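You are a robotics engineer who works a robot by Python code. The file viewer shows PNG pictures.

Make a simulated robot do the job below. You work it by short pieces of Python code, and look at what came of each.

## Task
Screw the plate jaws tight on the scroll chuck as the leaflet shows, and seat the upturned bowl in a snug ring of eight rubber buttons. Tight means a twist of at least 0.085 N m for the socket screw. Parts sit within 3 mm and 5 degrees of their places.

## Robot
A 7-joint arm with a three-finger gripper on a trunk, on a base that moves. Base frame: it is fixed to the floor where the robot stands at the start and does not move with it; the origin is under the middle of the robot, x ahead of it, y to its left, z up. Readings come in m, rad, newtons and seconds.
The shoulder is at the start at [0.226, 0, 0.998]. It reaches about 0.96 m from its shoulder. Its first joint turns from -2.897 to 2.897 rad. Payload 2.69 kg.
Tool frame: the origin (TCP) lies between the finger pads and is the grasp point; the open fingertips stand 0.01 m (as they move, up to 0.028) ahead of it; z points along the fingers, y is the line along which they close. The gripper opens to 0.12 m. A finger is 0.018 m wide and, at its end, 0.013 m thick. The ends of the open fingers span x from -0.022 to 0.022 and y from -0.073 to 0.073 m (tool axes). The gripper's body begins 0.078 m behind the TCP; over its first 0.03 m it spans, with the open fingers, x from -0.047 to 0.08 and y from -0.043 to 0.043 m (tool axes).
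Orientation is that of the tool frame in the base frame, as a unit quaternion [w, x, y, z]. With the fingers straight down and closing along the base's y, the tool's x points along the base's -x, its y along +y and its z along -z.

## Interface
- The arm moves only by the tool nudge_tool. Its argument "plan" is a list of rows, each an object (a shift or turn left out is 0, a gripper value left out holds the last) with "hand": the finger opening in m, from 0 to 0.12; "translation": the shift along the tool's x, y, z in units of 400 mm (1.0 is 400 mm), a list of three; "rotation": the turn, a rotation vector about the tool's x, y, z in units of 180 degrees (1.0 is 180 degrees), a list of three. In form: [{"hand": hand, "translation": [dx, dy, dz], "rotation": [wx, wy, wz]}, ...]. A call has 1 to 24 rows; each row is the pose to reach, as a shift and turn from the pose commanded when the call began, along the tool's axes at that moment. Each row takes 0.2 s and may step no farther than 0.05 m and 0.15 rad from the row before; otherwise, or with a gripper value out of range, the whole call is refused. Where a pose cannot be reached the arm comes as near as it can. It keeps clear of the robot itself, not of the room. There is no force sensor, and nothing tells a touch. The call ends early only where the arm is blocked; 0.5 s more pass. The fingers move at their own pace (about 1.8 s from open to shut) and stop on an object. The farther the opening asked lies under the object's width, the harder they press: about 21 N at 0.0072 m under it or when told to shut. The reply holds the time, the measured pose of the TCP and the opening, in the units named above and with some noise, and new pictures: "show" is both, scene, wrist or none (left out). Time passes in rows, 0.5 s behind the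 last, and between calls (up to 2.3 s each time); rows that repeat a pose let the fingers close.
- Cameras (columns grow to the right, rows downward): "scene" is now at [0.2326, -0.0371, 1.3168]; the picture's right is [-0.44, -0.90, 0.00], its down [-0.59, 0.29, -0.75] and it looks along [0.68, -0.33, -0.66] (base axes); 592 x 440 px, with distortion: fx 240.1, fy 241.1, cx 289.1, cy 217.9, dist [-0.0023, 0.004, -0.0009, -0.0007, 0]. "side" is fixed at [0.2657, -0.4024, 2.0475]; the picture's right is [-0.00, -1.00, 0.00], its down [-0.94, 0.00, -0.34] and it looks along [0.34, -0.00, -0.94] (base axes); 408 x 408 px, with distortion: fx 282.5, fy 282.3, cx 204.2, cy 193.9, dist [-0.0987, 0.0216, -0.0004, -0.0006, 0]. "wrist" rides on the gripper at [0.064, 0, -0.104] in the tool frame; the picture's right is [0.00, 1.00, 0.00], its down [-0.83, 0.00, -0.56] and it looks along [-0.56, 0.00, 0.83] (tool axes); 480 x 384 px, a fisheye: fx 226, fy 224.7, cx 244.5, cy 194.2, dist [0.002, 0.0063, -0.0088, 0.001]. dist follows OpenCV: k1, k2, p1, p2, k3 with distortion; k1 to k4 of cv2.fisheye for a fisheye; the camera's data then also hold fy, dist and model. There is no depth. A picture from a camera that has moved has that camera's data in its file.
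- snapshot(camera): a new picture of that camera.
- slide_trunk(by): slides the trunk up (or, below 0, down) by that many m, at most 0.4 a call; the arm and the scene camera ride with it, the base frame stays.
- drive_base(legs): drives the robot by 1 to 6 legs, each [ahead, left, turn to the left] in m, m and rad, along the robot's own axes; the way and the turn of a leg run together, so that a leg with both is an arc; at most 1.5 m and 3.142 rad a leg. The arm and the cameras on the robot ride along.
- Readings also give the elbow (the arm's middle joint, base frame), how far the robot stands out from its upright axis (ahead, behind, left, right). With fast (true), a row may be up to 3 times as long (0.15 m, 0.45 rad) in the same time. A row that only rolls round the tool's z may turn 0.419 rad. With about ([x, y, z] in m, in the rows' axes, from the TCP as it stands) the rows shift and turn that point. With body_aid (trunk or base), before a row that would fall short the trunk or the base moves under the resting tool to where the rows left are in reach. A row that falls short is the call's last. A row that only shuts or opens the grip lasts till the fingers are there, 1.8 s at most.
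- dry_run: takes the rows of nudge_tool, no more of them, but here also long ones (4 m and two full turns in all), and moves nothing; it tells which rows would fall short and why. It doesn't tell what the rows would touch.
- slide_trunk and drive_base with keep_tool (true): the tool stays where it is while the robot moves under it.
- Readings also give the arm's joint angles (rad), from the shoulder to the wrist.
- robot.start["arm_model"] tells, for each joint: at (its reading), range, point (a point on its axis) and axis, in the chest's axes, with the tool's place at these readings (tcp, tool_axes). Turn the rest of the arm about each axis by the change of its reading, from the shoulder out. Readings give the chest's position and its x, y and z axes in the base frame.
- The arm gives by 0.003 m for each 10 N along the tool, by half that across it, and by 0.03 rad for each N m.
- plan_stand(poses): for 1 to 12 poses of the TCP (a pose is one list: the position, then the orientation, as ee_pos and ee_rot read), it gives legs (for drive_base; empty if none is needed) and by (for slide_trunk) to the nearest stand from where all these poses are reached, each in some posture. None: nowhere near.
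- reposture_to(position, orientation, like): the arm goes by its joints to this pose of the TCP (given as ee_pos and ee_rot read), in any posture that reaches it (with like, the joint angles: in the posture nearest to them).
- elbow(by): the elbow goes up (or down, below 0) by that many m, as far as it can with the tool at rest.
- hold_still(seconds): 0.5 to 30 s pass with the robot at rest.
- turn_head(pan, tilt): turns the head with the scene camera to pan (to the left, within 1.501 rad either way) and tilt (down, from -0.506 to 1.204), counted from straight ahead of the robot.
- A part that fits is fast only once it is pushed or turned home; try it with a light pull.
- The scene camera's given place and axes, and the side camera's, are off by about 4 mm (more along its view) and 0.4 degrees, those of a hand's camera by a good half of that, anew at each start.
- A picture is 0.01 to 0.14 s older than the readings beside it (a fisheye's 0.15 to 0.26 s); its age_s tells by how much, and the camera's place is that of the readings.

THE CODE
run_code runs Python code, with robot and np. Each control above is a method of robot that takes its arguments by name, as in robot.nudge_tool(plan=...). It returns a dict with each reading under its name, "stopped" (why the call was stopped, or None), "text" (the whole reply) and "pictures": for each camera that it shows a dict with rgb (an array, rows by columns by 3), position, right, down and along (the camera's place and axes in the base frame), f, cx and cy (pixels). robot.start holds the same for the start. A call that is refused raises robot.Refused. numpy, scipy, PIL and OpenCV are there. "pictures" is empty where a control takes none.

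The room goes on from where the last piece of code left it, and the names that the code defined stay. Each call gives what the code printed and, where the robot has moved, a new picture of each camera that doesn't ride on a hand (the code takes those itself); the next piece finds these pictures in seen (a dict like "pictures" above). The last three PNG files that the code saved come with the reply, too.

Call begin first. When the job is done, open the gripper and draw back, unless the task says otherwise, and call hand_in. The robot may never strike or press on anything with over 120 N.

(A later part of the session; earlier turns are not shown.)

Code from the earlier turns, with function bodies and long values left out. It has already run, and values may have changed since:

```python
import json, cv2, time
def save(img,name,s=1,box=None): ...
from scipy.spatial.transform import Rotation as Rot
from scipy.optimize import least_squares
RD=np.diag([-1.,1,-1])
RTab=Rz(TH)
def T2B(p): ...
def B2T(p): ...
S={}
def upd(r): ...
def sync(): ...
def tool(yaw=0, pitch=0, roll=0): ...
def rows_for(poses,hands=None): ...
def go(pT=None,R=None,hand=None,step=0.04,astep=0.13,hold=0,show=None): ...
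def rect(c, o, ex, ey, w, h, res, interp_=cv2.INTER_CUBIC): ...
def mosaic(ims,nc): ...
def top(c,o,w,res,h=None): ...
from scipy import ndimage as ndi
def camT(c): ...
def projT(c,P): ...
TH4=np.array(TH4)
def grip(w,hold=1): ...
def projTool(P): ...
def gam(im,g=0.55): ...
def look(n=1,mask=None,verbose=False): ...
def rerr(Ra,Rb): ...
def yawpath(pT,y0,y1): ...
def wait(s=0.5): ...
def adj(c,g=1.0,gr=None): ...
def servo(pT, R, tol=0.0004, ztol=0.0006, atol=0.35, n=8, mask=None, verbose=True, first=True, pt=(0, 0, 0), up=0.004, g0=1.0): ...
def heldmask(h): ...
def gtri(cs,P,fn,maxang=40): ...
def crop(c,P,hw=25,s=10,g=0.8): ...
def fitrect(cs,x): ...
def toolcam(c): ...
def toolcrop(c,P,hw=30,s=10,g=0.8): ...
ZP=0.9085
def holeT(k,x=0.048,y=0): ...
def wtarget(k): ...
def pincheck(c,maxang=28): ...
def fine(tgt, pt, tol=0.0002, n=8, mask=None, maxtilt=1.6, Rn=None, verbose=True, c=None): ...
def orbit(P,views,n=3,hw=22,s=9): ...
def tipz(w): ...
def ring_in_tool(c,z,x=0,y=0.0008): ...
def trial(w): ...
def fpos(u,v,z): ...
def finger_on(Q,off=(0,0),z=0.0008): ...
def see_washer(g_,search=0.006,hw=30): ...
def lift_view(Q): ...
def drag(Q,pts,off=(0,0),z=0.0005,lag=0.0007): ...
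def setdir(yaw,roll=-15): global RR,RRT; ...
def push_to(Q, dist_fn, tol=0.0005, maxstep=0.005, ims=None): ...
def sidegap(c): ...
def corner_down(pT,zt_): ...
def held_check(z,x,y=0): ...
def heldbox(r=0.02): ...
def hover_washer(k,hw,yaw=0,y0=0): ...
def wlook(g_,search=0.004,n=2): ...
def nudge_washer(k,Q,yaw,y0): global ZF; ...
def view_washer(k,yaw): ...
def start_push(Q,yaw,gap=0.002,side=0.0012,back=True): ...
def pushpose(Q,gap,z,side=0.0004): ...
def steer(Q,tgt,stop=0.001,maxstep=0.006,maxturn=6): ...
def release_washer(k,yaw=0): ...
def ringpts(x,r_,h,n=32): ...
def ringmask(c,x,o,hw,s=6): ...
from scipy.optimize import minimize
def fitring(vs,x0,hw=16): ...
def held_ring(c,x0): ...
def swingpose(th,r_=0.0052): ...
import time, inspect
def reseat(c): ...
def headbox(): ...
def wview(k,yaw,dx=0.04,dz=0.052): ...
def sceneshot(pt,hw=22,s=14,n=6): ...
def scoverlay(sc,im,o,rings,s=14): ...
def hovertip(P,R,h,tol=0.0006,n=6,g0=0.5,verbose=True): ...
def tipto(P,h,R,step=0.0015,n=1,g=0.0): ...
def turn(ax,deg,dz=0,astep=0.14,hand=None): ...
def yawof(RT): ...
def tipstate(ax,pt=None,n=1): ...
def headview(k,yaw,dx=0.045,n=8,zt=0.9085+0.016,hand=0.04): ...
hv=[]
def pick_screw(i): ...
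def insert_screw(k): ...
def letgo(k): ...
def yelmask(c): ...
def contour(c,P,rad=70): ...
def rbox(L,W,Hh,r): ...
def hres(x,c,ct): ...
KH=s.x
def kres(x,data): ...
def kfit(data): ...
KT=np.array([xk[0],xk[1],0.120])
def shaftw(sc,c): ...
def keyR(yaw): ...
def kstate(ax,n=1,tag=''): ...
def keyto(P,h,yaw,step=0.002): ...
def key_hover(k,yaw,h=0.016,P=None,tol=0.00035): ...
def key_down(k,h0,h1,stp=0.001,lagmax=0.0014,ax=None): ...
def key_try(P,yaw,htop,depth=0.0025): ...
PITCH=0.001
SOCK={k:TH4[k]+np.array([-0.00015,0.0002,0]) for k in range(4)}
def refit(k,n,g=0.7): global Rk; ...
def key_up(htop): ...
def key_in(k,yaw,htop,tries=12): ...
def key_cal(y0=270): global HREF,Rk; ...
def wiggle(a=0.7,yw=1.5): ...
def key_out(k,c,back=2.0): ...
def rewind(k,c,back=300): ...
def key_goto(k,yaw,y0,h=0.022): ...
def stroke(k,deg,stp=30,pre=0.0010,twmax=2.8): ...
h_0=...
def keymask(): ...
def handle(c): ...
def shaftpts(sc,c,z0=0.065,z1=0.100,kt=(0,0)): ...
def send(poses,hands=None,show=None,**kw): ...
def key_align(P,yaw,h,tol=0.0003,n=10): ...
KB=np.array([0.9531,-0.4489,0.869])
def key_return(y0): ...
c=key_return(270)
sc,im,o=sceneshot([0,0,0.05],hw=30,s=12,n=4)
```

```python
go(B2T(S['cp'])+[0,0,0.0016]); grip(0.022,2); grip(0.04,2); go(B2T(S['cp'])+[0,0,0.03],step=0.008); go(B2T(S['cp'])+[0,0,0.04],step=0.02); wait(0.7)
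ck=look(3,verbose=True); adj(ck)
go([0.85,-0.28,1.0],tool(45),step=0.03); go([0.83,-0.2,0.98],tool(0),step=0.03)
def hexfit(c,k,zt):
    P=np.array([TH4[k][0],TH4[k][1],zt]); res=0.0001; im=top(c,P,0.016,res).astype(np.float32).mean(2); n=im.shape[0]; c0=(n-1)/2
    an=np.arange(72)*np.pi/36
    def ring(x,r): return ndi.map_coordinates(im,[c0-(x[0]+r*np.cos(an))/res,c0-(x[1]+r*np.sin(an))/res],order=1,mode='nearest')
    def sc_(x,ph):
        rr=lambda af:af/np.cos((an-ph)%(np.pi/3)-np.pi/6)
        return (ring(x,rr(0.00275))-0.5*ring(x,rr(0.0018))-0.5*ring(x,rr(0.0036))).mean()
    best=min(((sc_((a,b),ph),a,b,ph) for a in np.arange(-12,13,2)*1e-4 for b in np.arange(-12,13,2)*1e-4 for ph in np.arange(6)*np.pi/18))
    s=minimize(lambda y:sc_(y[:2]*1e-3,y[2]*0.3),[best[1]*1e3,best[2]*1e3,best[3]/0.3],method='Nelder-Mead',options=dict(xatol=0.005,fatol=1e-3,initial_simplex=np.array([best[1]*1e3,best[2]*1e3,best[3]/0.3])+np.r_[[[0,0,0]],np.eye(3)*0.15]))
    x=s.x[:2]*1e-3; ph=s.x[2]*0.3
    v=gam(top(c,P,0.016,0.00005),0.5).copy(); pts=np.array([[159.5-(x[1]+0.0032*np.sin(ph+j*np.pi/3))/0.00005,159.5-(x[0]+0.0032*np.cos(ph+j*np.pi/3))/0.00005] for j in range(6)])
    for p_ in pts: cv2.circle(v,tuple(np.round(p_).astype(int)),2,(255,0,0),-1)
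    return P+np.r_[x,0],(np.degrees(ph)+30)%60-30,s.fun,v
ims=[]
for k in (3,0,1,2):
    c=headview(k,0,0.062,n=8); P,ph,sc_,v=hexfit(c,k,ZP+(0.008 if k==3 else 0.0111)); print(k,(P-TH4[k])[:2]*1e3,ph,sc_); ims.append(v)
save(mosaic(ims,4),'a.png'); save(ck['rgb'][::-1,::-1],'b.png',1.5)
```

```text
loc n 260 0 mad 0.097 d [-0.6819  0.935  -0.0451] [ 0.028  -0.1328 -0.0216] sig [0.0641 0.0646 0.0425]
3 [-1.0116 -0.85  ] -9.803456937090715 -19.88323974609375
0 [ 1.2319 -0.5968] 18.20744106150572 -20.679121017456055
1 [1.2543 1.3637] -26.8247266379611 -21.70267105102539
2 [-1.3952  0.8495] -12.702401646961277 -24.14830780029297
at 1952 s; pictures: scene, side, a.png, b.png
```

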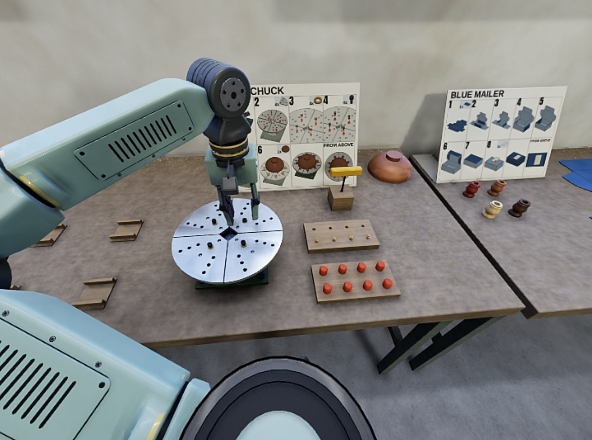

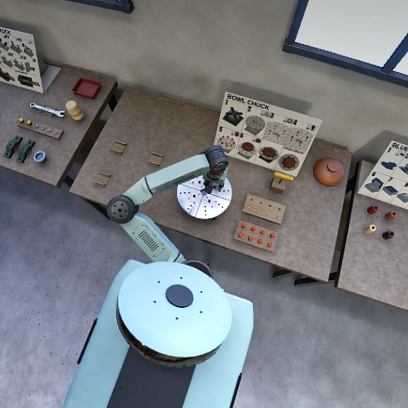

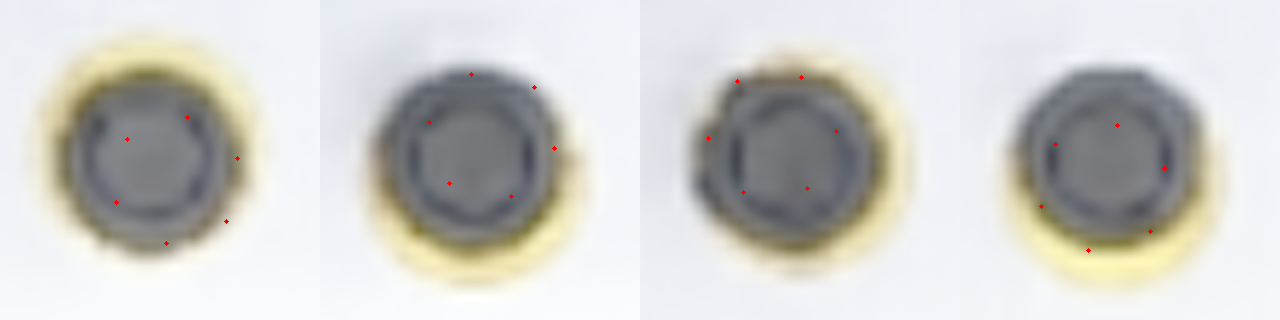

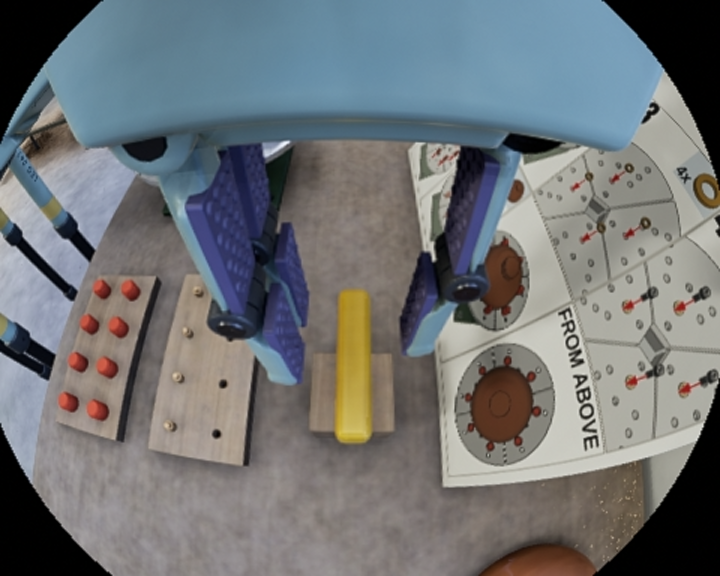

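```python
def hexfit(c,k,zt):
    P=np.array([TH4[k][0],TH4[k][1],zt]); res=0.0001; im=top(c,P,0.016,res).astype(np.float32)[...,1]; n=im.shape[0]; c0=(n-1)/2
    im=np.minimum(im,np.median(im[int(c0)-10:int(c0)+10,int(c0)-10:int(c0)+10])*1.05)
    an=np.arange(72)*np.pi/36
    def ring(x,r): return ndi.map_coordinates(im,[c0-(x[0]+r*np.cos(an))/res,c0-(x[1]+r*np.sin(an))/res],order=1,mode='nearest')
    def sc_(x,ph):
        rr=lambda af:af/np.cos((an-ph)%(np.pi/3)-np.pi/6)
        return (ring(x,rr(0.00275))-0.7*ring(x,rr(0.0020))-0.3*ring(x,rr(0.0033))).mean()
    best=min(((sc_((a,b),ph),a,b,ph) for a in np.arange(-8,9,2)*1e-4 for b in np.arange(-8,9,2)*1e-4 for ph in np.arange(6)*np.pi/18))
    y0=np.array([best[1]*1e3,best[2]*1e3,best[3]/0.3])
    s=minimize(lambda y:sc_(y[:2]*1e-3,y[2]*0.3),y0,method='Nelder-Mead',options=dict(xatol=0.005,fatol=1e-3,initial_simplex=y0+np.r_[[[0,0,0]],np.eye(3)*0.15]))
    x=s.x[:2]*1e-3; ph=s.x[2]*0.3
    v=gam(top(c,P,0.016,0.00005),0.5).copy(); pts=np.array([[159.5-(x[1]+0.0036*np.sin(ph+j*np.pi/3))/0.00005,159.5-(x[0]+0.0036*np.cos(ph+j*np.pi/3))/0.00005] for j in range(6)])
    for p_ in pts: cv2.circle(v,tuple(np.round(p_).astype(int)),2,(255,0,0),-1)
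    return P+np.r_[x,0],(np.degrees(ph)+30)%60-30,s.fun,v
for c_ in hv[:5]:
    P,ph,sc_,v=hexfit(c_,0,ZP+0.0111); print(np.round((P-TH4[0])[:2]*1e3,2),round(ph,1),round(sc_,1))
FH=np.array([0.0065,0,0.0260])
def fpose(k,yaw,htip=0.0030):
    RT=RTab.T@tool(yaw); p=TH4[k]-RT@[FH[0],FH[1],0]; p[2]=ZP+htip+0.0287; return p
def fstate(k,tag=''):
    wait(0.5); c=look(mask=heldbox()); q=c['TR'].T@(np.r_[TH4[k][:2],c['T'][2]-0.026]-c['T']); c['yaw']=yawof(c['TR'])
    print(tag,'yaw %.1f'%c['yaw'],'screw in tool',np.round(q[:2]*1e3,2),'tip h %.2f'%((c['T'][2]-0.0283-ZP)*1e3),'w',S['w'],'j7 %.2f'%S['q'][6]); return c
def fstroke(k,y0,deg,aim=0.0068,ims=None):
    c=servo(fpose(k,y0),tool(y0),tol=0.0005,ztol=0.0006,atol=0.6,mask=heldbox(),pt=FH,g0=0.6,n=5,verbose=False,up=0.002)
    grip(0.0105,2); grip(aim,2); c=fstate(k,'grip'); 
    if ims is not None: ims.append(toolcrop(c,FH,20,6,0.5))
    for j in range(3):
        turn(TH4[k],-deg/3,-PITCH*deg/3/360); c=fstate(k)
        if ims is not None: ims.append(toolcrop(c,FH,20,6,0.5))
    grip(0.016,2)
def fback(k,deg):
    go(B2T(S['cp'])+[0,0,0.0015]); turn(TH4[k],deg)
def fgoto(k,y0,ya):
    p=B2T(S['cp']); go([p[0],p[1],ZP+0.0287+0.025],hand=0.016); yawpath(fpose(k,y0,0.025),ya,y0); wait(0.5); adj(look(mask=heldbox()),0.8)
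    go(fpose(k,y0,0.013),step=0.01); wait(0.5); adj(look(mask=heldbox()),0.5); go(fpose(k,y0,0.005),step=0.004); wait(0.5); adj(look(mask=heldbox()),0.5)
ims=[]; fgoto(0,295,0); fstroke(0,295,315,ims=ims)
go(B2T(S['cp'])+[0,0,0.016],step=0.005); c=headview(0,0,0.062,n=8); P,ph,sc_,v=hexfit(c,0,ZP+0.0103); print((P-TH4[0])[:2]*1e3,ph,sc_)
save(mosaic(ims,4),'a.png'); save(v,'b.png')
```

```text
[0.45 0.39] 22.1 -6.5
[ 0.07 -0.17] 2.2 -23.8
[-0.5   0.15] 2.7 -16.5
[-0.25  0.59] 3.0 -6.8
[-0.12  0.57] 2.1 -14.3
grip yaw -64.9 screw in tool [6.54 0.06] tip h 4.47 w 0.0102 j7 -2.66
 yaw -169.9 screw in tool [6.51 0.29] tip h 2.99 w 0.0102 j7 -0.90
 yaw 85.0 screw in tool [ 6.57 -0.1 ] tip h 2.79 w 0.0095 j7 0.95
 yaw -20.0 screw in tool [6.22 0.08] tip h 2.15 w 0.0095 j7 2.77
[-0.0497  0.4875] -7.177856095363765 -10.883991241455078
at 1993 s; pictures: scene, side, a.png, b.png
```

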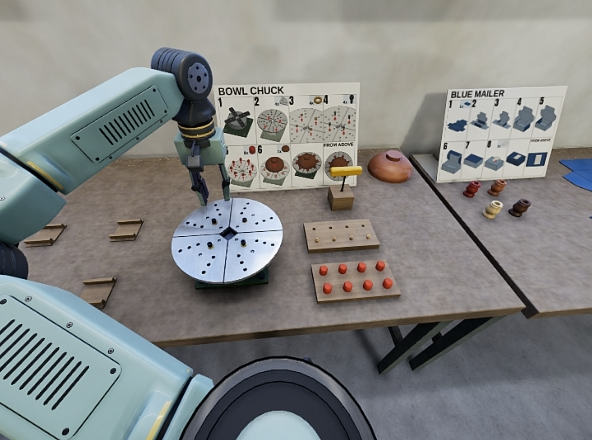

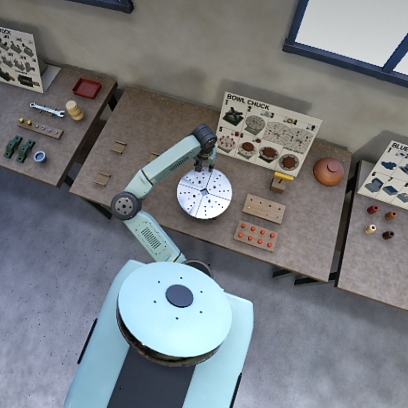

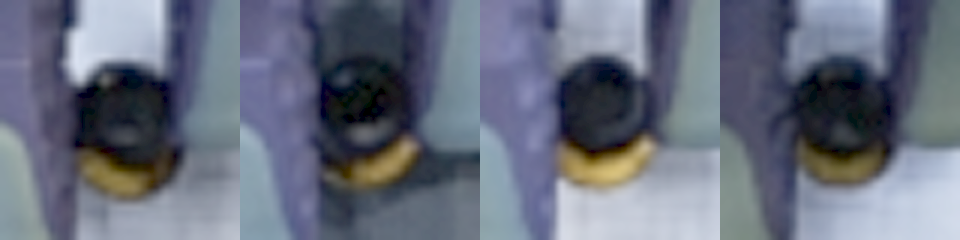

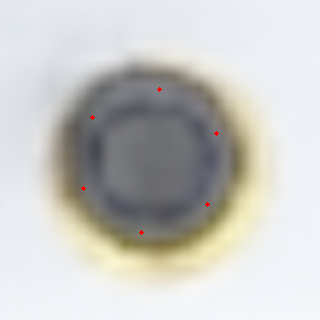

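```python
def headh(c,k):
    cp=camT(c)[0]; d=np.r_[(TH4[k]-cp)[:2],0]; d/=np.linalg.norm(d); s_=np.array([-d[1],d[0],0]); hs=np.arange(0.004,0.018,0.0001); g=ndi.spline_filter(c['rgb'][...,2].astype(float),3); out=[]
    for a in (-0.3,0,0.3):
        P=np.r_[TH4[k][:2],ZP]+0.005*(d*np.cos(a)+s_*np.sin(a))+hs[:,None]*[0,0,1]; uv=projT(c,P); p=ndi.map_coordinates(g,[uv[:,1],uv[:,0]],order=3,prefilter=False)
        gr=np.gradient(p); i=np.argmax(gr); m=(gr>0.5*gr[i])&(np.abs(np.arange(len(hs))-i)<20); w=gr[m]-0.5*gr[i]; out.append((w*hs[m]).sum()/w.sum())
    return np.mean(out)
def heights(ks=(0,1,2,3),yaw=0):
    ims=[]; H={}
    for k in ks:
        c=headview(k,yaw,-0.025,n=4,hand=0.05); H[k]=headh(c,k); ims.append(crop(c,np.r_[TH4[k][:2],ZP+0.005],18,8,0.6)[0])
    print('head tops',{k:round(v*1e3,2) for k,v in H.items()}); save(mosaic(ims,4),'a.png'); return H
H=heights()
```

```text
head tops {0: np.float64(9.27), 1: np.float64(10.08), 2: np.float64(10.67), 3: np.float64(6.19)}
at 2002 s; pictures: scene, side, a.png
```

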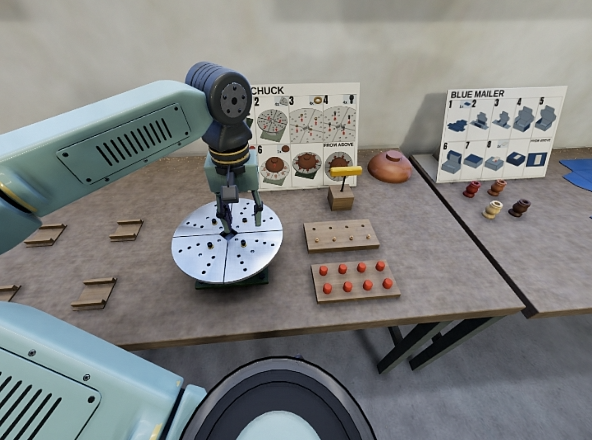

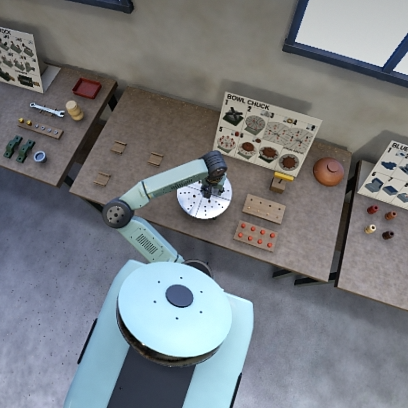

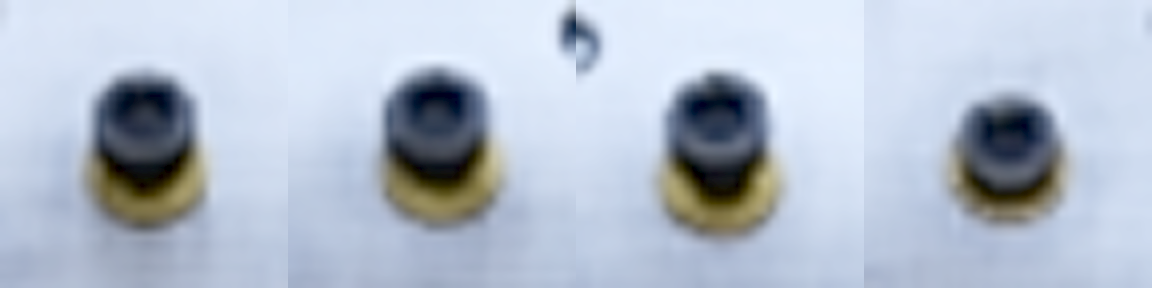

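```python
def fpose(k,yaw,htip=0.0034):
    RT=RTab.T@tool(yaw); p=TH4[k]-RT@[FH[0],FH[1],0]; p[2]=ZP+htip+0.0287; return p
def frun(k,n,ya=0,y0=295,deg=315):
    ims=[]; fgoto(k,y0,ya)
    for i in range(n):
        if i: fback(k,deg); wait(0.5); adj(look(mask=heldbox()),0.7)
        fstroke(k,y0,deg,ims=ims)
    go(B2T(S['cp'])+[0,0,0.016],step=0.005); save(mosaic(ims,8),'b.png')
frun(0,3); H=heights((0,))
```

```text
grip yaw -65.1 screw in tool [6.29 0.16] tip h 3.47 w 0.01 j7 -2.68
 yaw -170.1 screw in tool [6.46 0.24] tip h 3.29 w 0.01 j7 -0.89
 yaw 84.7 screw in tool [ 6.53 -0.12] tip h 3.16 w 0.01 j7 0.96
 yaw -20.1 screw in tool [6.18 0.04] tip h 2.57 w 0.01 j7 2.77
grip yaw -65.3 screw in tool [6.04 0.16] tip h 3.61 w 0.0095 j7 -2.67
 yaw -170.4 screw in tool [6.13 0.23] tip h 3.31 w 0.0095 j7 -0.89
 yaw 84.9 screw in tool [ 6.31 -0.12] tip h 3.10 w 0.0095 j7 0.96
 yaw -20.0 screw in tool [5.99 0.05] tip h 2.48 w 0.0095 j7 2.75
grip yaw -65.1 screw in tool [6.32 0.14] tip h 4.07 w 0.0102 j7 -2.67
 yaw -170.3 screw in tool [6.55 0.15] tip h 4.29 w 0.0087 j7 -0.90
 yaw 84.6 screw in tool [ 5.67 -0.1 ] tip h 4.32 w 0.0087 j7 0.97
 yaw -20.1 screw in tool [5.58 0.01] tip h 3.72 w 0.0087 j7 2.76
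head tops {0: np.float64(7.45)}
at 2087 s; pictures: scene, side, b.png, a.png
```

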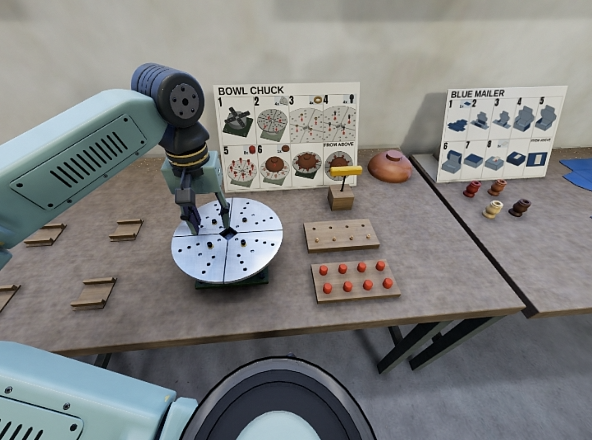

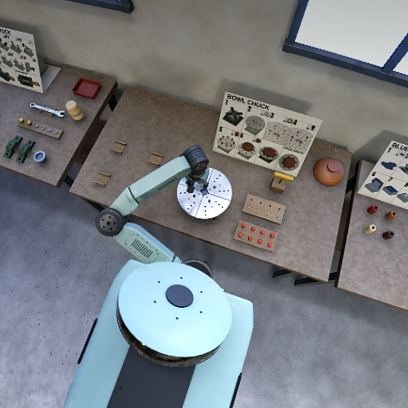

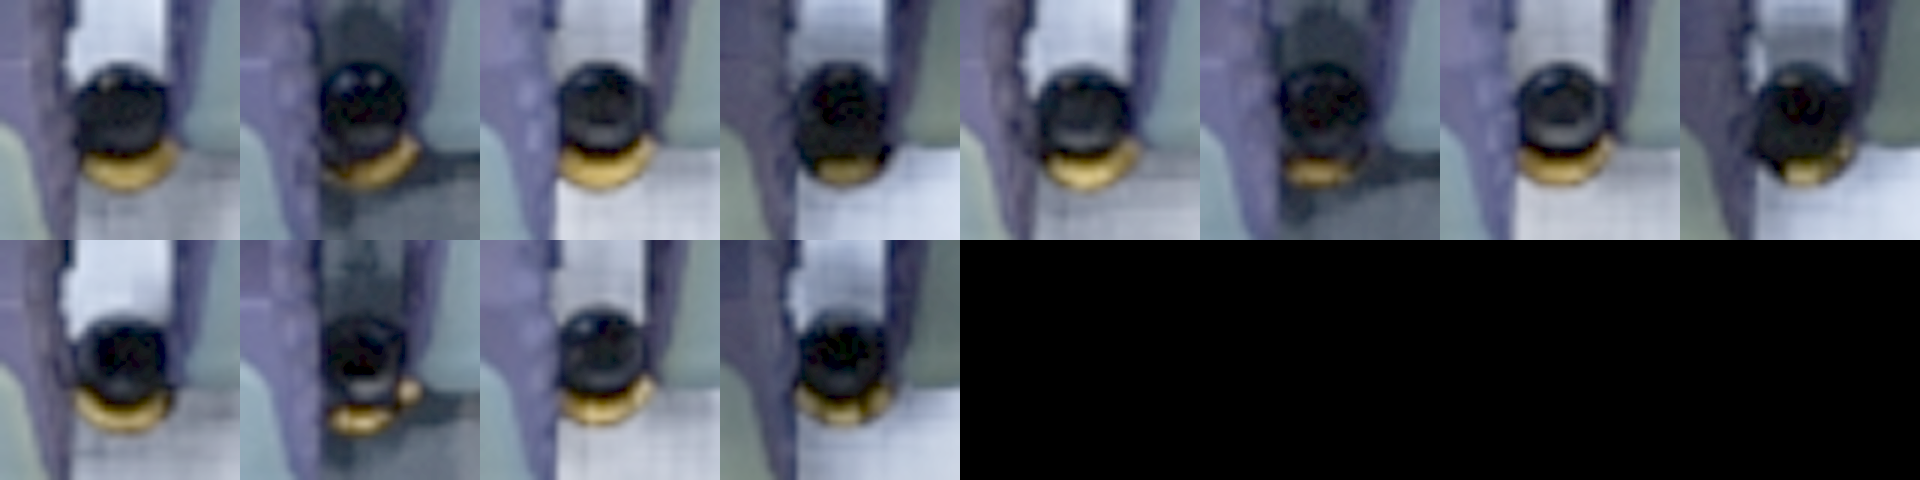

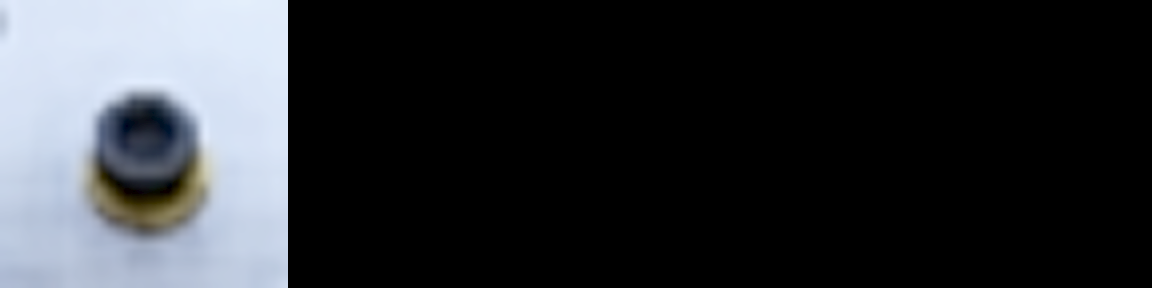

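```python
def fstroke(k,y0,deg,aim=0.0052,ims=None,htip=0.0026,dz=-0.0003):
    c=servo(fpose(k,y0,htip),tool(y0),tol=0.0005,ztol=0.0005,atol=0.6,mask=heldbox(),pt=FH,g0=0.6,n=5,verbose=False,up=0.002)
    grip(0.0105,2); grip(aim,2); c=fstate(k,'grip'); 
    if ims is not None: ims.append(toolcrop(c,FH,20,6,0.5))
    for j in range(3):
        turn(TH4[k],-deg/3,dz/3); c=fstate(k)
        if ims is not None: ims.append(toolcrop(c,FH,20,6,0.5))
    grip(0.016,2)
frun(0,1); H=heights((0,3))
```

```text
grip yaw -64.9 screw in tool [6.6  0.12] tip h 2.38 w 0.0097 j7 -2.67
 yaw -170.2 screw in tool [6.41 0.17] tip h 3.40 w 0.009 j7 -0.89
 yaw 84.6 screw in tool [6.58 0.02] tip h 3.67 w 0.009 j7 0.97
 yaw -20.2 screw in tool [ 8.33 -0.04] tip h 3.06 w 0.0101 j7 2.77
head tops {0: np.float64(6.05), 3: np.float64(6.71)}
at 2123 s; pictures: scene, side, b.png, a.png
```

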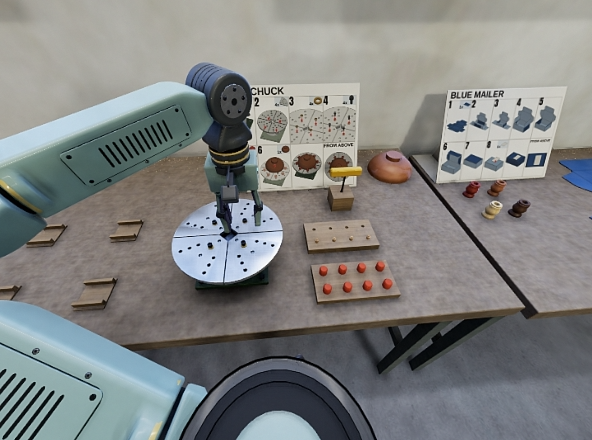

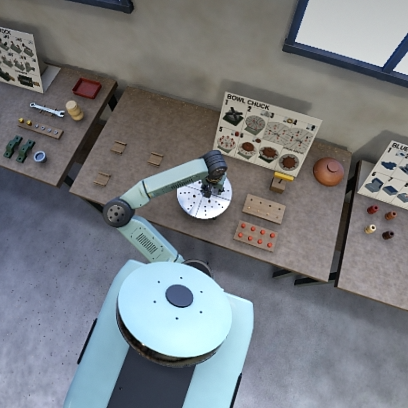

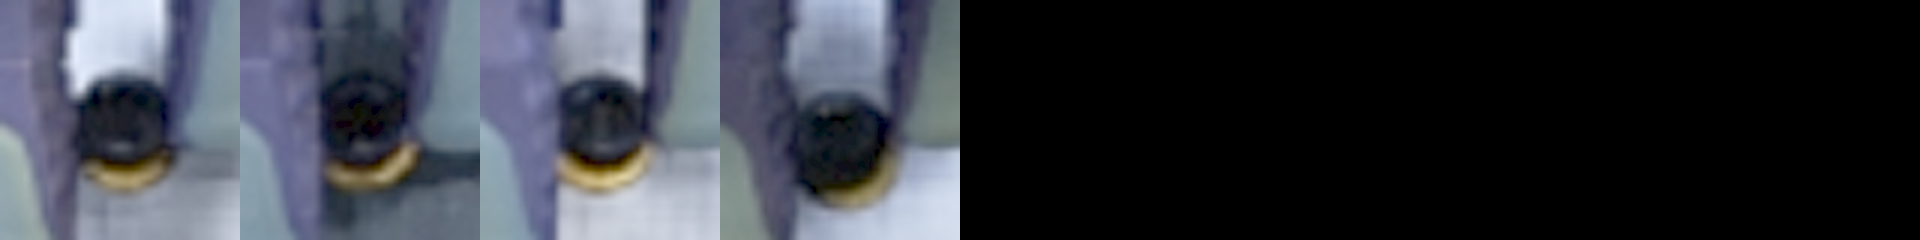

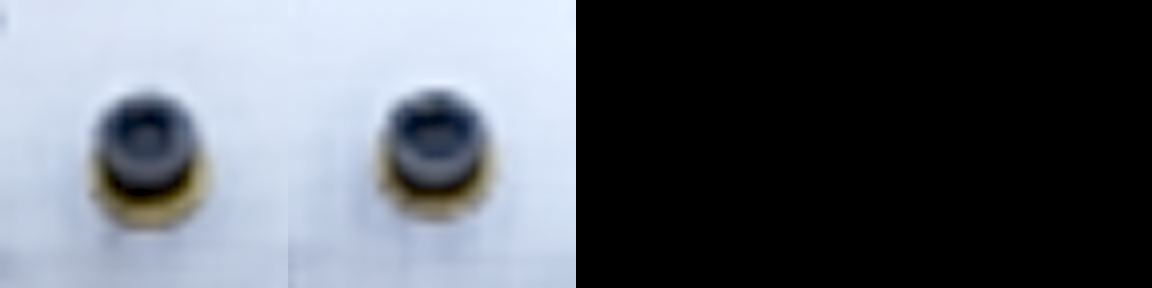

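```python
def frun(k,degs,ya=0):
    ims=[]; p=B2T(S['cp']); go([p[0],p[1],ZP+0.0287+0.025],hand=0.016); go(fpose(k,0,0.025),tool(0)); j0=S['q'][6]; y0=np.degrees(j0+2.68); print('y0',y0)
    fgoto(k,y0,0)
    for i,deg in enumerate(degs):
        if i: fback(k,degs[i-1]); wait(0.5); adj(look(mask=heldbox()),0.7)
        fstroke(k,y0,deg,ims=ims,aim=0.006 if i<2 else 0.0052,htip=0.0034 if i<2 else 0.0026,dz=-0.0008 if i<2 else -0.0003)
    go(B2T(S['cp'])+[0,0,0.016],step=0.005); save(mosaic(ims,8),'b.png'); yawpath(B2T(S['cp'])+[0,0,0.005],y0-degs[-1],0)
frun(1,[312,312,312,312,220]); H=heights((1,))
```

```text
y0 290.94796836743205
grip yaw -68.8 screw in tool [6.57 0.22] tip h 3.57 w 0.01 j7 -2.66
 yaw -173.1 screw in tool [6.45 0.07] tip h 3.28 w 0.0094 j7 -0.88
 yaw 82.9 screw in tool [6.76 0.11] tip h 3.19 w 0.0094 j7 0.95
 yaw -20.9 screw in tool [6.25 0.05] tip h 2.81 w 0.0094 j7 2.71
grip yaw -69.0 screw in tool [6.57 0.21] tip h 3.73 w 0.0099 j7 -2.66
 yaw -173.3 screw in tool [6.42 0.19] tip h 3.66 w 0.0099 j7 -0.87
 yaw 82.9 screw in tool [6.72 0.12] tip h 3.15 w 0.0099 j7 0.95
 yaw -21.1 screw in tool [ 6.19 -0.02] tip h 2.74 w 0.0099 j7 2.72
grip yaw -68.7 screw in tool [7.08 0.26] tip h 3.79 w 0.0095 j7 -2.67
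 yaw -172.9 screw in tool [6.93 0.05] tip h 4.29 w 0.0088 j7 -0.88
 yaw 82.9 screw in tool [7.1  0.11] tip h 4.51 w 0.0088 j7 0.95
 yaw -21.0 screw in tool [6.59 0.01] tip h 4.33 w 0.0088 j7 2.71
grip yaw -68.9 screw in tool [6.24 0.23] tip h 2.76 w 0.0096 j7 -2.66
 yaw -173.3 screw in tool [6.36 0.08] tip h 3.44 w 0.0084 j7 -0.88
 yaw 82.9 screw in tool [6.74 0.11] tip h 2.76 w 0.0084 j7 0.95
 yaw -21.5 screw in tool [6.16 0.02] tip h 3.10 w 0.0084 j7 2.72
grip yaw -69.2 screw in tool [6.27 0.19] tip h 2.97 w 0.0091 j7 -2.64
 yaw -142.4 screw in tool [6.44 0.31] tip h 3.31 w 0.0089 j7 -1.42
 yaw 144.3 screw in tool [6.65 0.5 ] tip h 3.60 w 0.0089 j7 -0.12
 yaw 71.0 screw in tool [7.03 0.1 ] tip h 3.36 w 0.01 j7 1.16
head tops {1: np.float64(6.21)}
at 2273 s; pictures: scene, side, b.png, a.png
```

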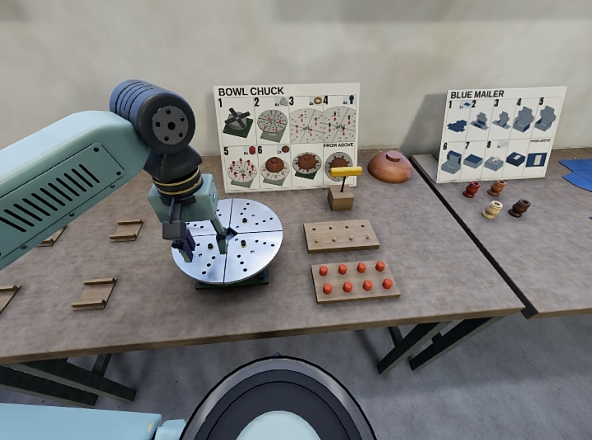

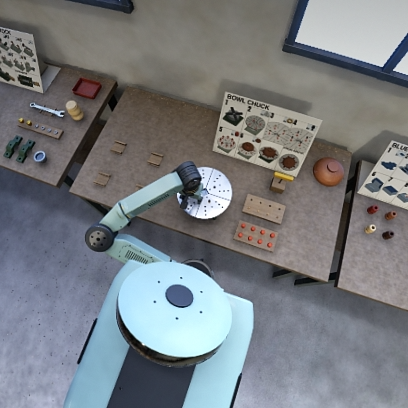

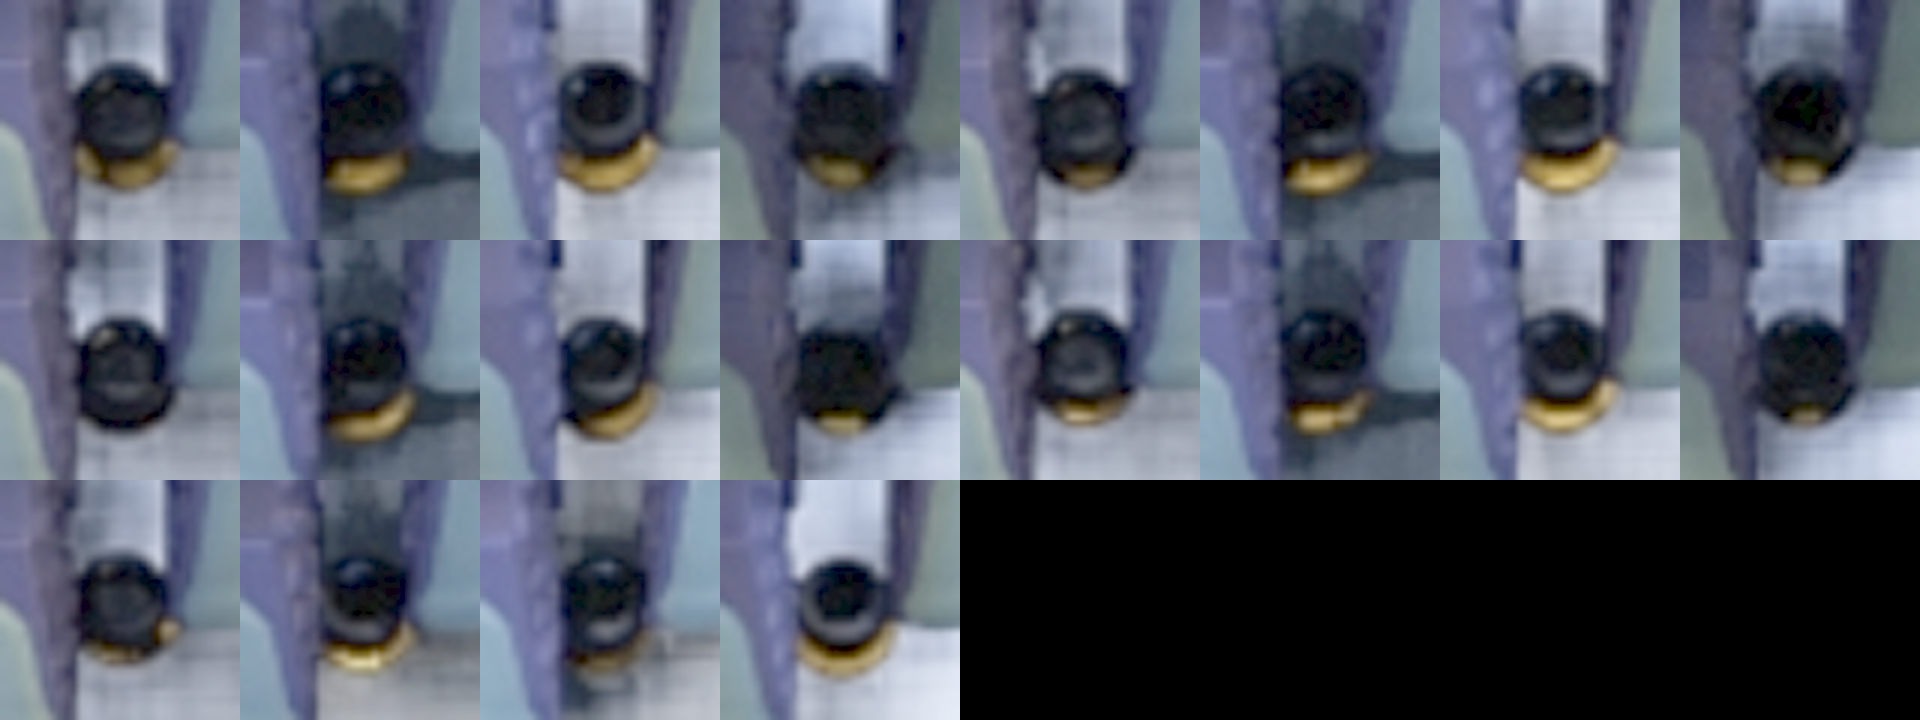

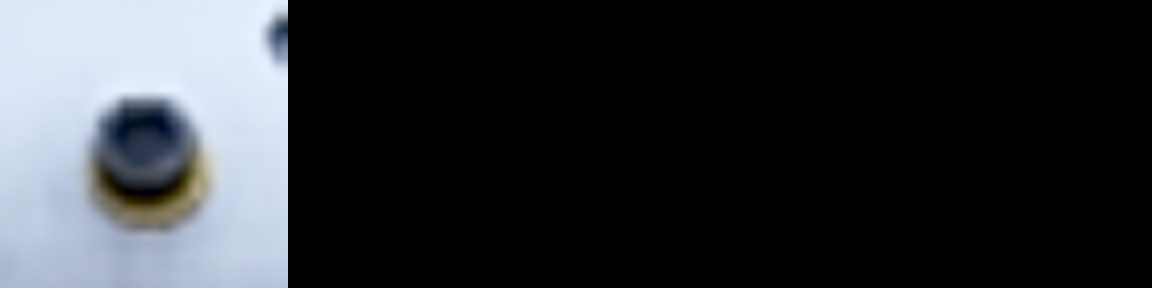

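```python
frun(2,[312,312,312,312,220]); H=heights((2,)); print(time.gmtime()[3:5])
```

```text
y0 280.7493196141034
grip yaw -79.4 screw in tool [6.28 0.15] tip h 3.24 w 0.0097 j7 -2.67
 yaw 176.7 screw in tool [6.22 0.69] tip h 3.02 w 0.0097 j7 -0.91
 yaw 72.6 screw in tool [6.7  0.15] tip h 2.80 w 0.0097 j7 0.91
 yaw -31.0 screw in tool [6.21 0.03] tip h 2.54 w 0.0097 j7 2.69
grip yaw -79.2 screw in tool [6.56 0.16] tip h 4.08 w 0.01 j7 -2.68
 yaw 176.3 screw in tool [6.52 0.7 ] tip h 3.69 w 0.01 j7 -0.91
 yaw 72.3 screw in tool [6.64 0.23] tip h 3.26 w 0.0097 j7 0.91
 yaw -31.8 screw in tool [6.19 0.02] tip h 2.80 w 0.0097 j7 2.70
grip yaw -79.3 screw in tool [6.43 0.16] tip h 2.58 w 0.0101 j7 -2.68
 yaw 176.7 screw in tool [6.47 0.68] tip h 2.34 w 0.0101 j7 -0.92
 yaw 72.5 screw in tool [6.15 0.25] tip h 2.09 w 0.0097 j7 0.90
 yaw -31.4 screw in tool [5.78 0.04] tip h 1.90 w 0.0097 j7 2.69
grip yaw -79.1 screw in tool [6.4  0.22] tip h 2.88 w 0.0091 j7 -2.69
 yaw 176.5 screw in tool [6.39 0.66] tip h 2.93 w 0.0086 j7 -0.91
 yaw 72.5 screw in tool [6.47 0.2 ] tip h 3.45 w 0.0086 j7 0.92
 yaw -31.4 screw in tool [6.09 0.03] tip h 3.37 w 0.0086 j7 2.70
grip yaw -79.2 screw in tool [6.63 0.14] tip h 2.83 w 0.0095 j7 -2.69
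 yaw -152.9 screw in tool [6.36 0.47] tip h 3.42 w 0.0089 j7 -1.47
 yaw 134.2 screw in tool [6.8  0.68] tip h 3.29 w 0.0089 j7 -0.17
 yaw 60.6 screw in tool [5.7  0.16] tip h 2.79 w 0.0099 j7 1.12
head tops {2: np.float64(6.16)}
(5, 15)
at 2409 s; pictures: scene, side, b.png, a.png
```

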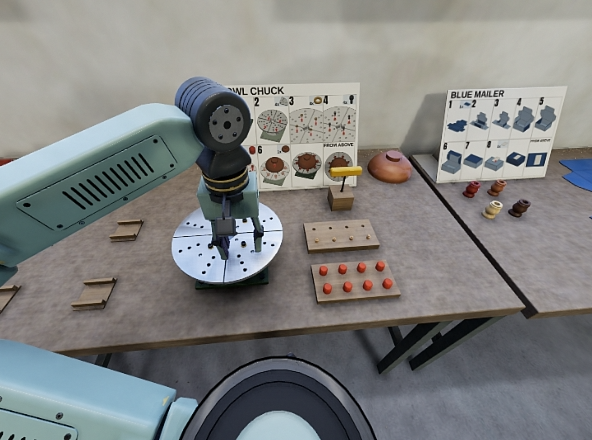

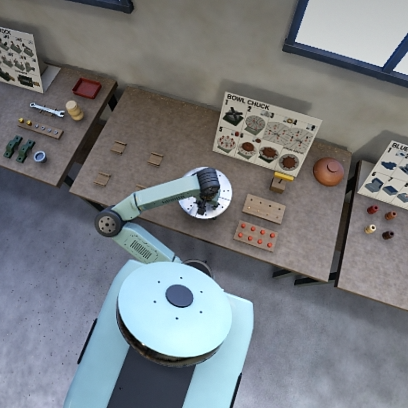

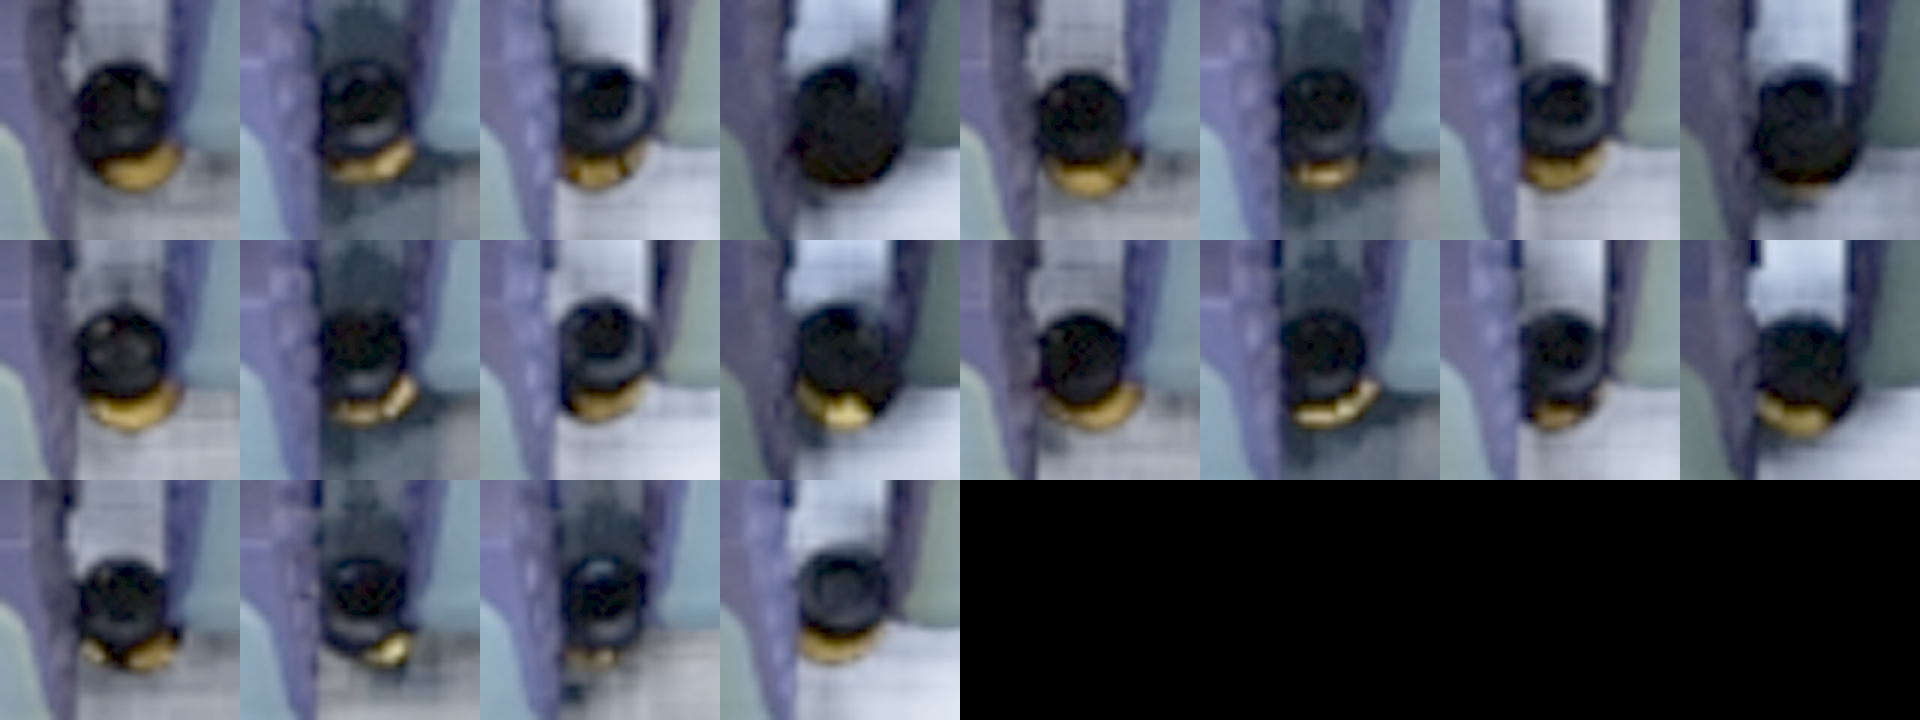

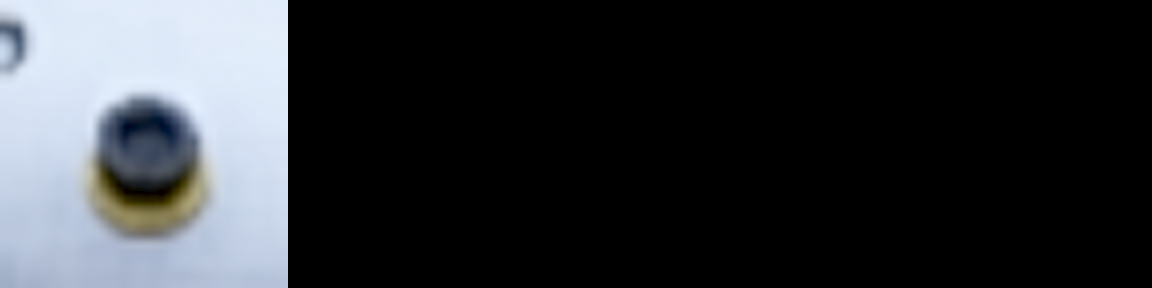

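```python
def sockets(ks=(2,1,0,3),yaws=((90,0.05),(180,0.05)),y0=0):
    ims=[]; out={k:[] for k in ks}
    for yaw,dx in yaws:
        yawpath(B2T(S['cp']),y0,yaw); y0=yaw
        for k in ks:
            c=headview(k,yaw,dx,n=8,zt=ZP+0.013); P,ph,sc_,v=hexfit(c,k,ZP+0.0071); print(k,yaw,np.round((P-TH4[k])[:2]*1e3,2),round(ph,1),round(sc_,1)); ims.append(v); out[k].append((P,ph,sc_))
    save(mosaic(ims,len(ks)),'a.png'); return out
SK=sockets()
```

```text
2 90 [0.05 0.23] -18.6 -4.2
1 90 [-0.7  0.4] -29.7 -1.0
0 90 [-0.51  0.2 ] 12.9 -14.4
3 90 [-0.33  0.17] -27.8 -11.3
2 180 [0.2 0.4] -7.4 -25.8
1 180 [-0.03 -0.14] -28.1 -29.2
0 180 [0.32 0.05] 10.9 -25.4
3 180 [0.14 0.37] -27.7 -26.0
at 2433 s; pictures: scene, side, a.png
```

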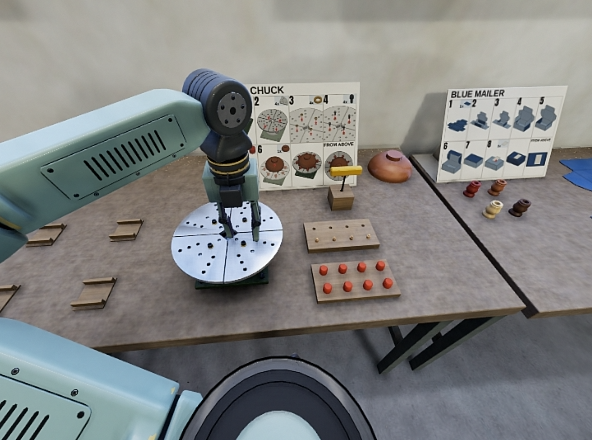

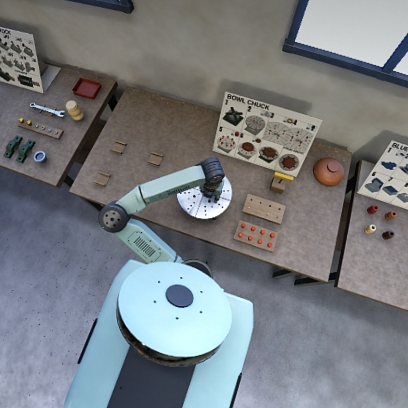

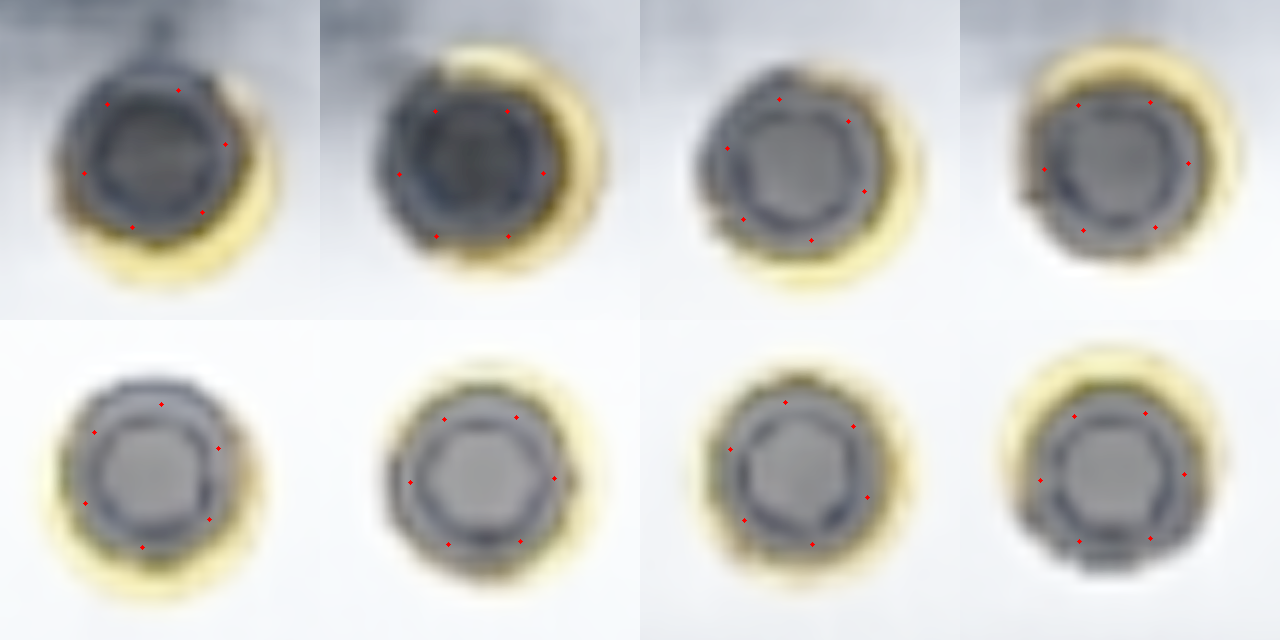

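```python
for dx in (0.04,0.06):
    c=headview(2,180,dx,n=8,zt=ZP+0.013); P,ph,sc_,v=hexfit(c,2,ZP+0.0071); print(np.round((P-TH4[2])[:2]*1e3,2),round(ph,1),round(sc_,1))
p0=B2T(S['cp']); go([p0[0],p0[1],1.02],step=0.02,hand=0.07); yawpath([0.86,-0.40,1.02],180,0)
kv=[]
for P,yaw in (([0.88,-0.45,1.01],0),([0.94,-0.45,1.01],0),([0.95,-0.40,1.01],90),([0.95,-0.48,1.01],90)):
    go(P,tool(yaw),step=0.03); wait(1); c=look(4); adj(c); kv.append(c)
cts=[contour(c,KH[:3]) for c in kv]
def hr(y): return np.concatenate([hres(np.r_[y,KH[4:]],c,ct) for c,ct in zip(kv,cts)])
s=least_squares(hr,KH[:4],x_scale=[1e-3]*3+[0.02],loss='soft_l1',f_scale=0.4,jac=lambda y:np.stack([(hr(y+d)-hr(y-d))/(2*np.abs(d).sum()) for d in np.diag([1e-4]*3+[0.002])],1))
KH2=s.x; print((KH2[:3]-KH[:3])*1e3,np.degrees(KH2[3]),np.median(np.abs(s.fun)))
save(rect(kv[0],[KH[0],KH[1],0.90],[0,-1,0],[0,0,-1],0.11,0.11,0.0002),'a.png')
```

```text
[0.31 0.27] -17.8 -19.4
[0.08 0.34] -17.7 -35.0
[ 0.0403 -0.7918 -0.1298] 90.31966216435193 0.27354310597491316
at 2454 s; pictures: scene, side, a.png
```

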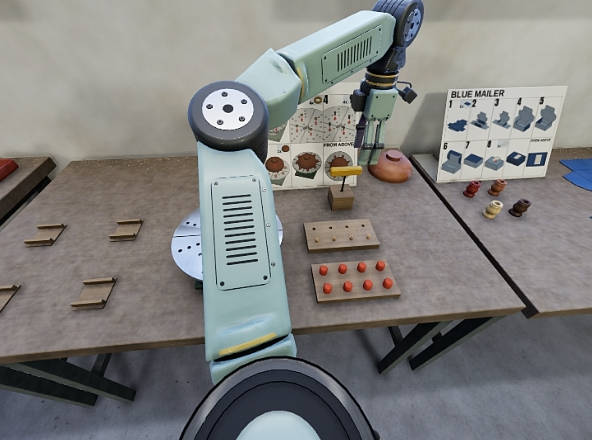

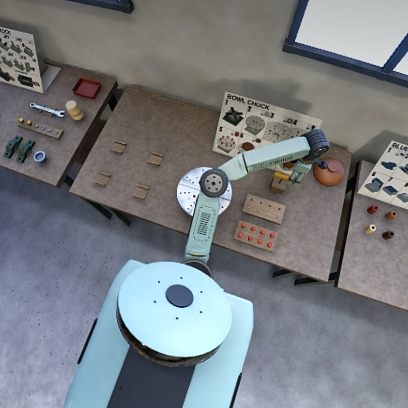

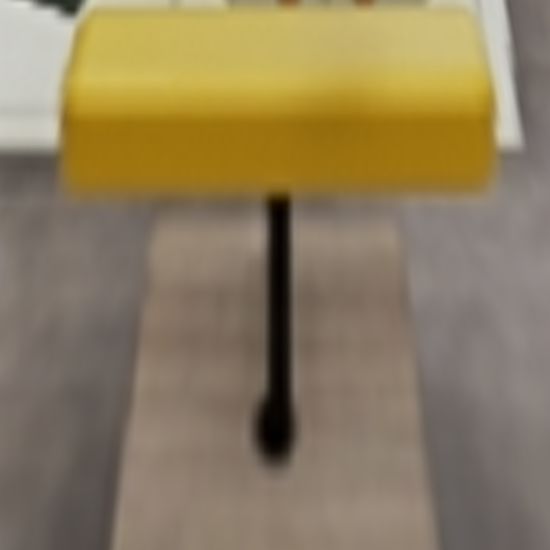

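```python
KG=np.array([KH2[0],KH2[1],KH2[2]+0.008]); R=tool(90)
go([KG[0],KG[1],1.0],R,hand=0.04,step=0.02); grip(0.04,2); wait(0.5); adj(look(2))
go(KG+[0,0,0.02],step=0.015); wait(0.5); adj(look(2,mask=keymask()),0.6)
c=servo(KG,R,tol=0.0004,ztol=0.0008,atol=0.3,mask=keymask(),g0=0.5,n=8,verbose=False)
for w in (0.024,0.017,0.009): grip(w,2)
wait(0.5); c=look(3,mask=keymask()); print(S['w'],(c['T']-KG)*1e3,rerr(c['TR'],RTab.T@R)); KT[2]=c['T'][2]-0.8242
p=B2T(S['cp']); go(p+[0,0,0.02],step=0.004); go(p+[0,0,0.075],step=0.01); print(S['w'])
go([0.86,-0.40,1.06],step=0.02); go([0.72,-0.30,1.115],step=0.025)
key_cal(0); print(KT)
```

```text
0.0176 [ 0.0074 -0.3877  0.074 ] [-0.096  -0.102  -0.0803]
0.0176
tip [-0.8832 -1.0327] [ 0.0005  0.0007 -1.4805 -0.0078]
[(16, np.float64(-0.15), np.float64(0.09)), (16, np.float64(0.17), np.float64(0.11)), (15, np.float64(-0.16), np.float64(0.07)), (15, np.float64(0.18), np.float64(0.08))]
[[ -0.2847   0.4215  44.2828 -43.9634]
 [  0.0343   0.2351  44.2939 -43.717 ]
 [ -0.0748   0.3801  44.292  -43.7282]
 [  0.9207  -0.0319  44.2559 -43.8729]]
[-0.0009 -0.001   0.1195]
at 2486 s; pictures: scene, side
```

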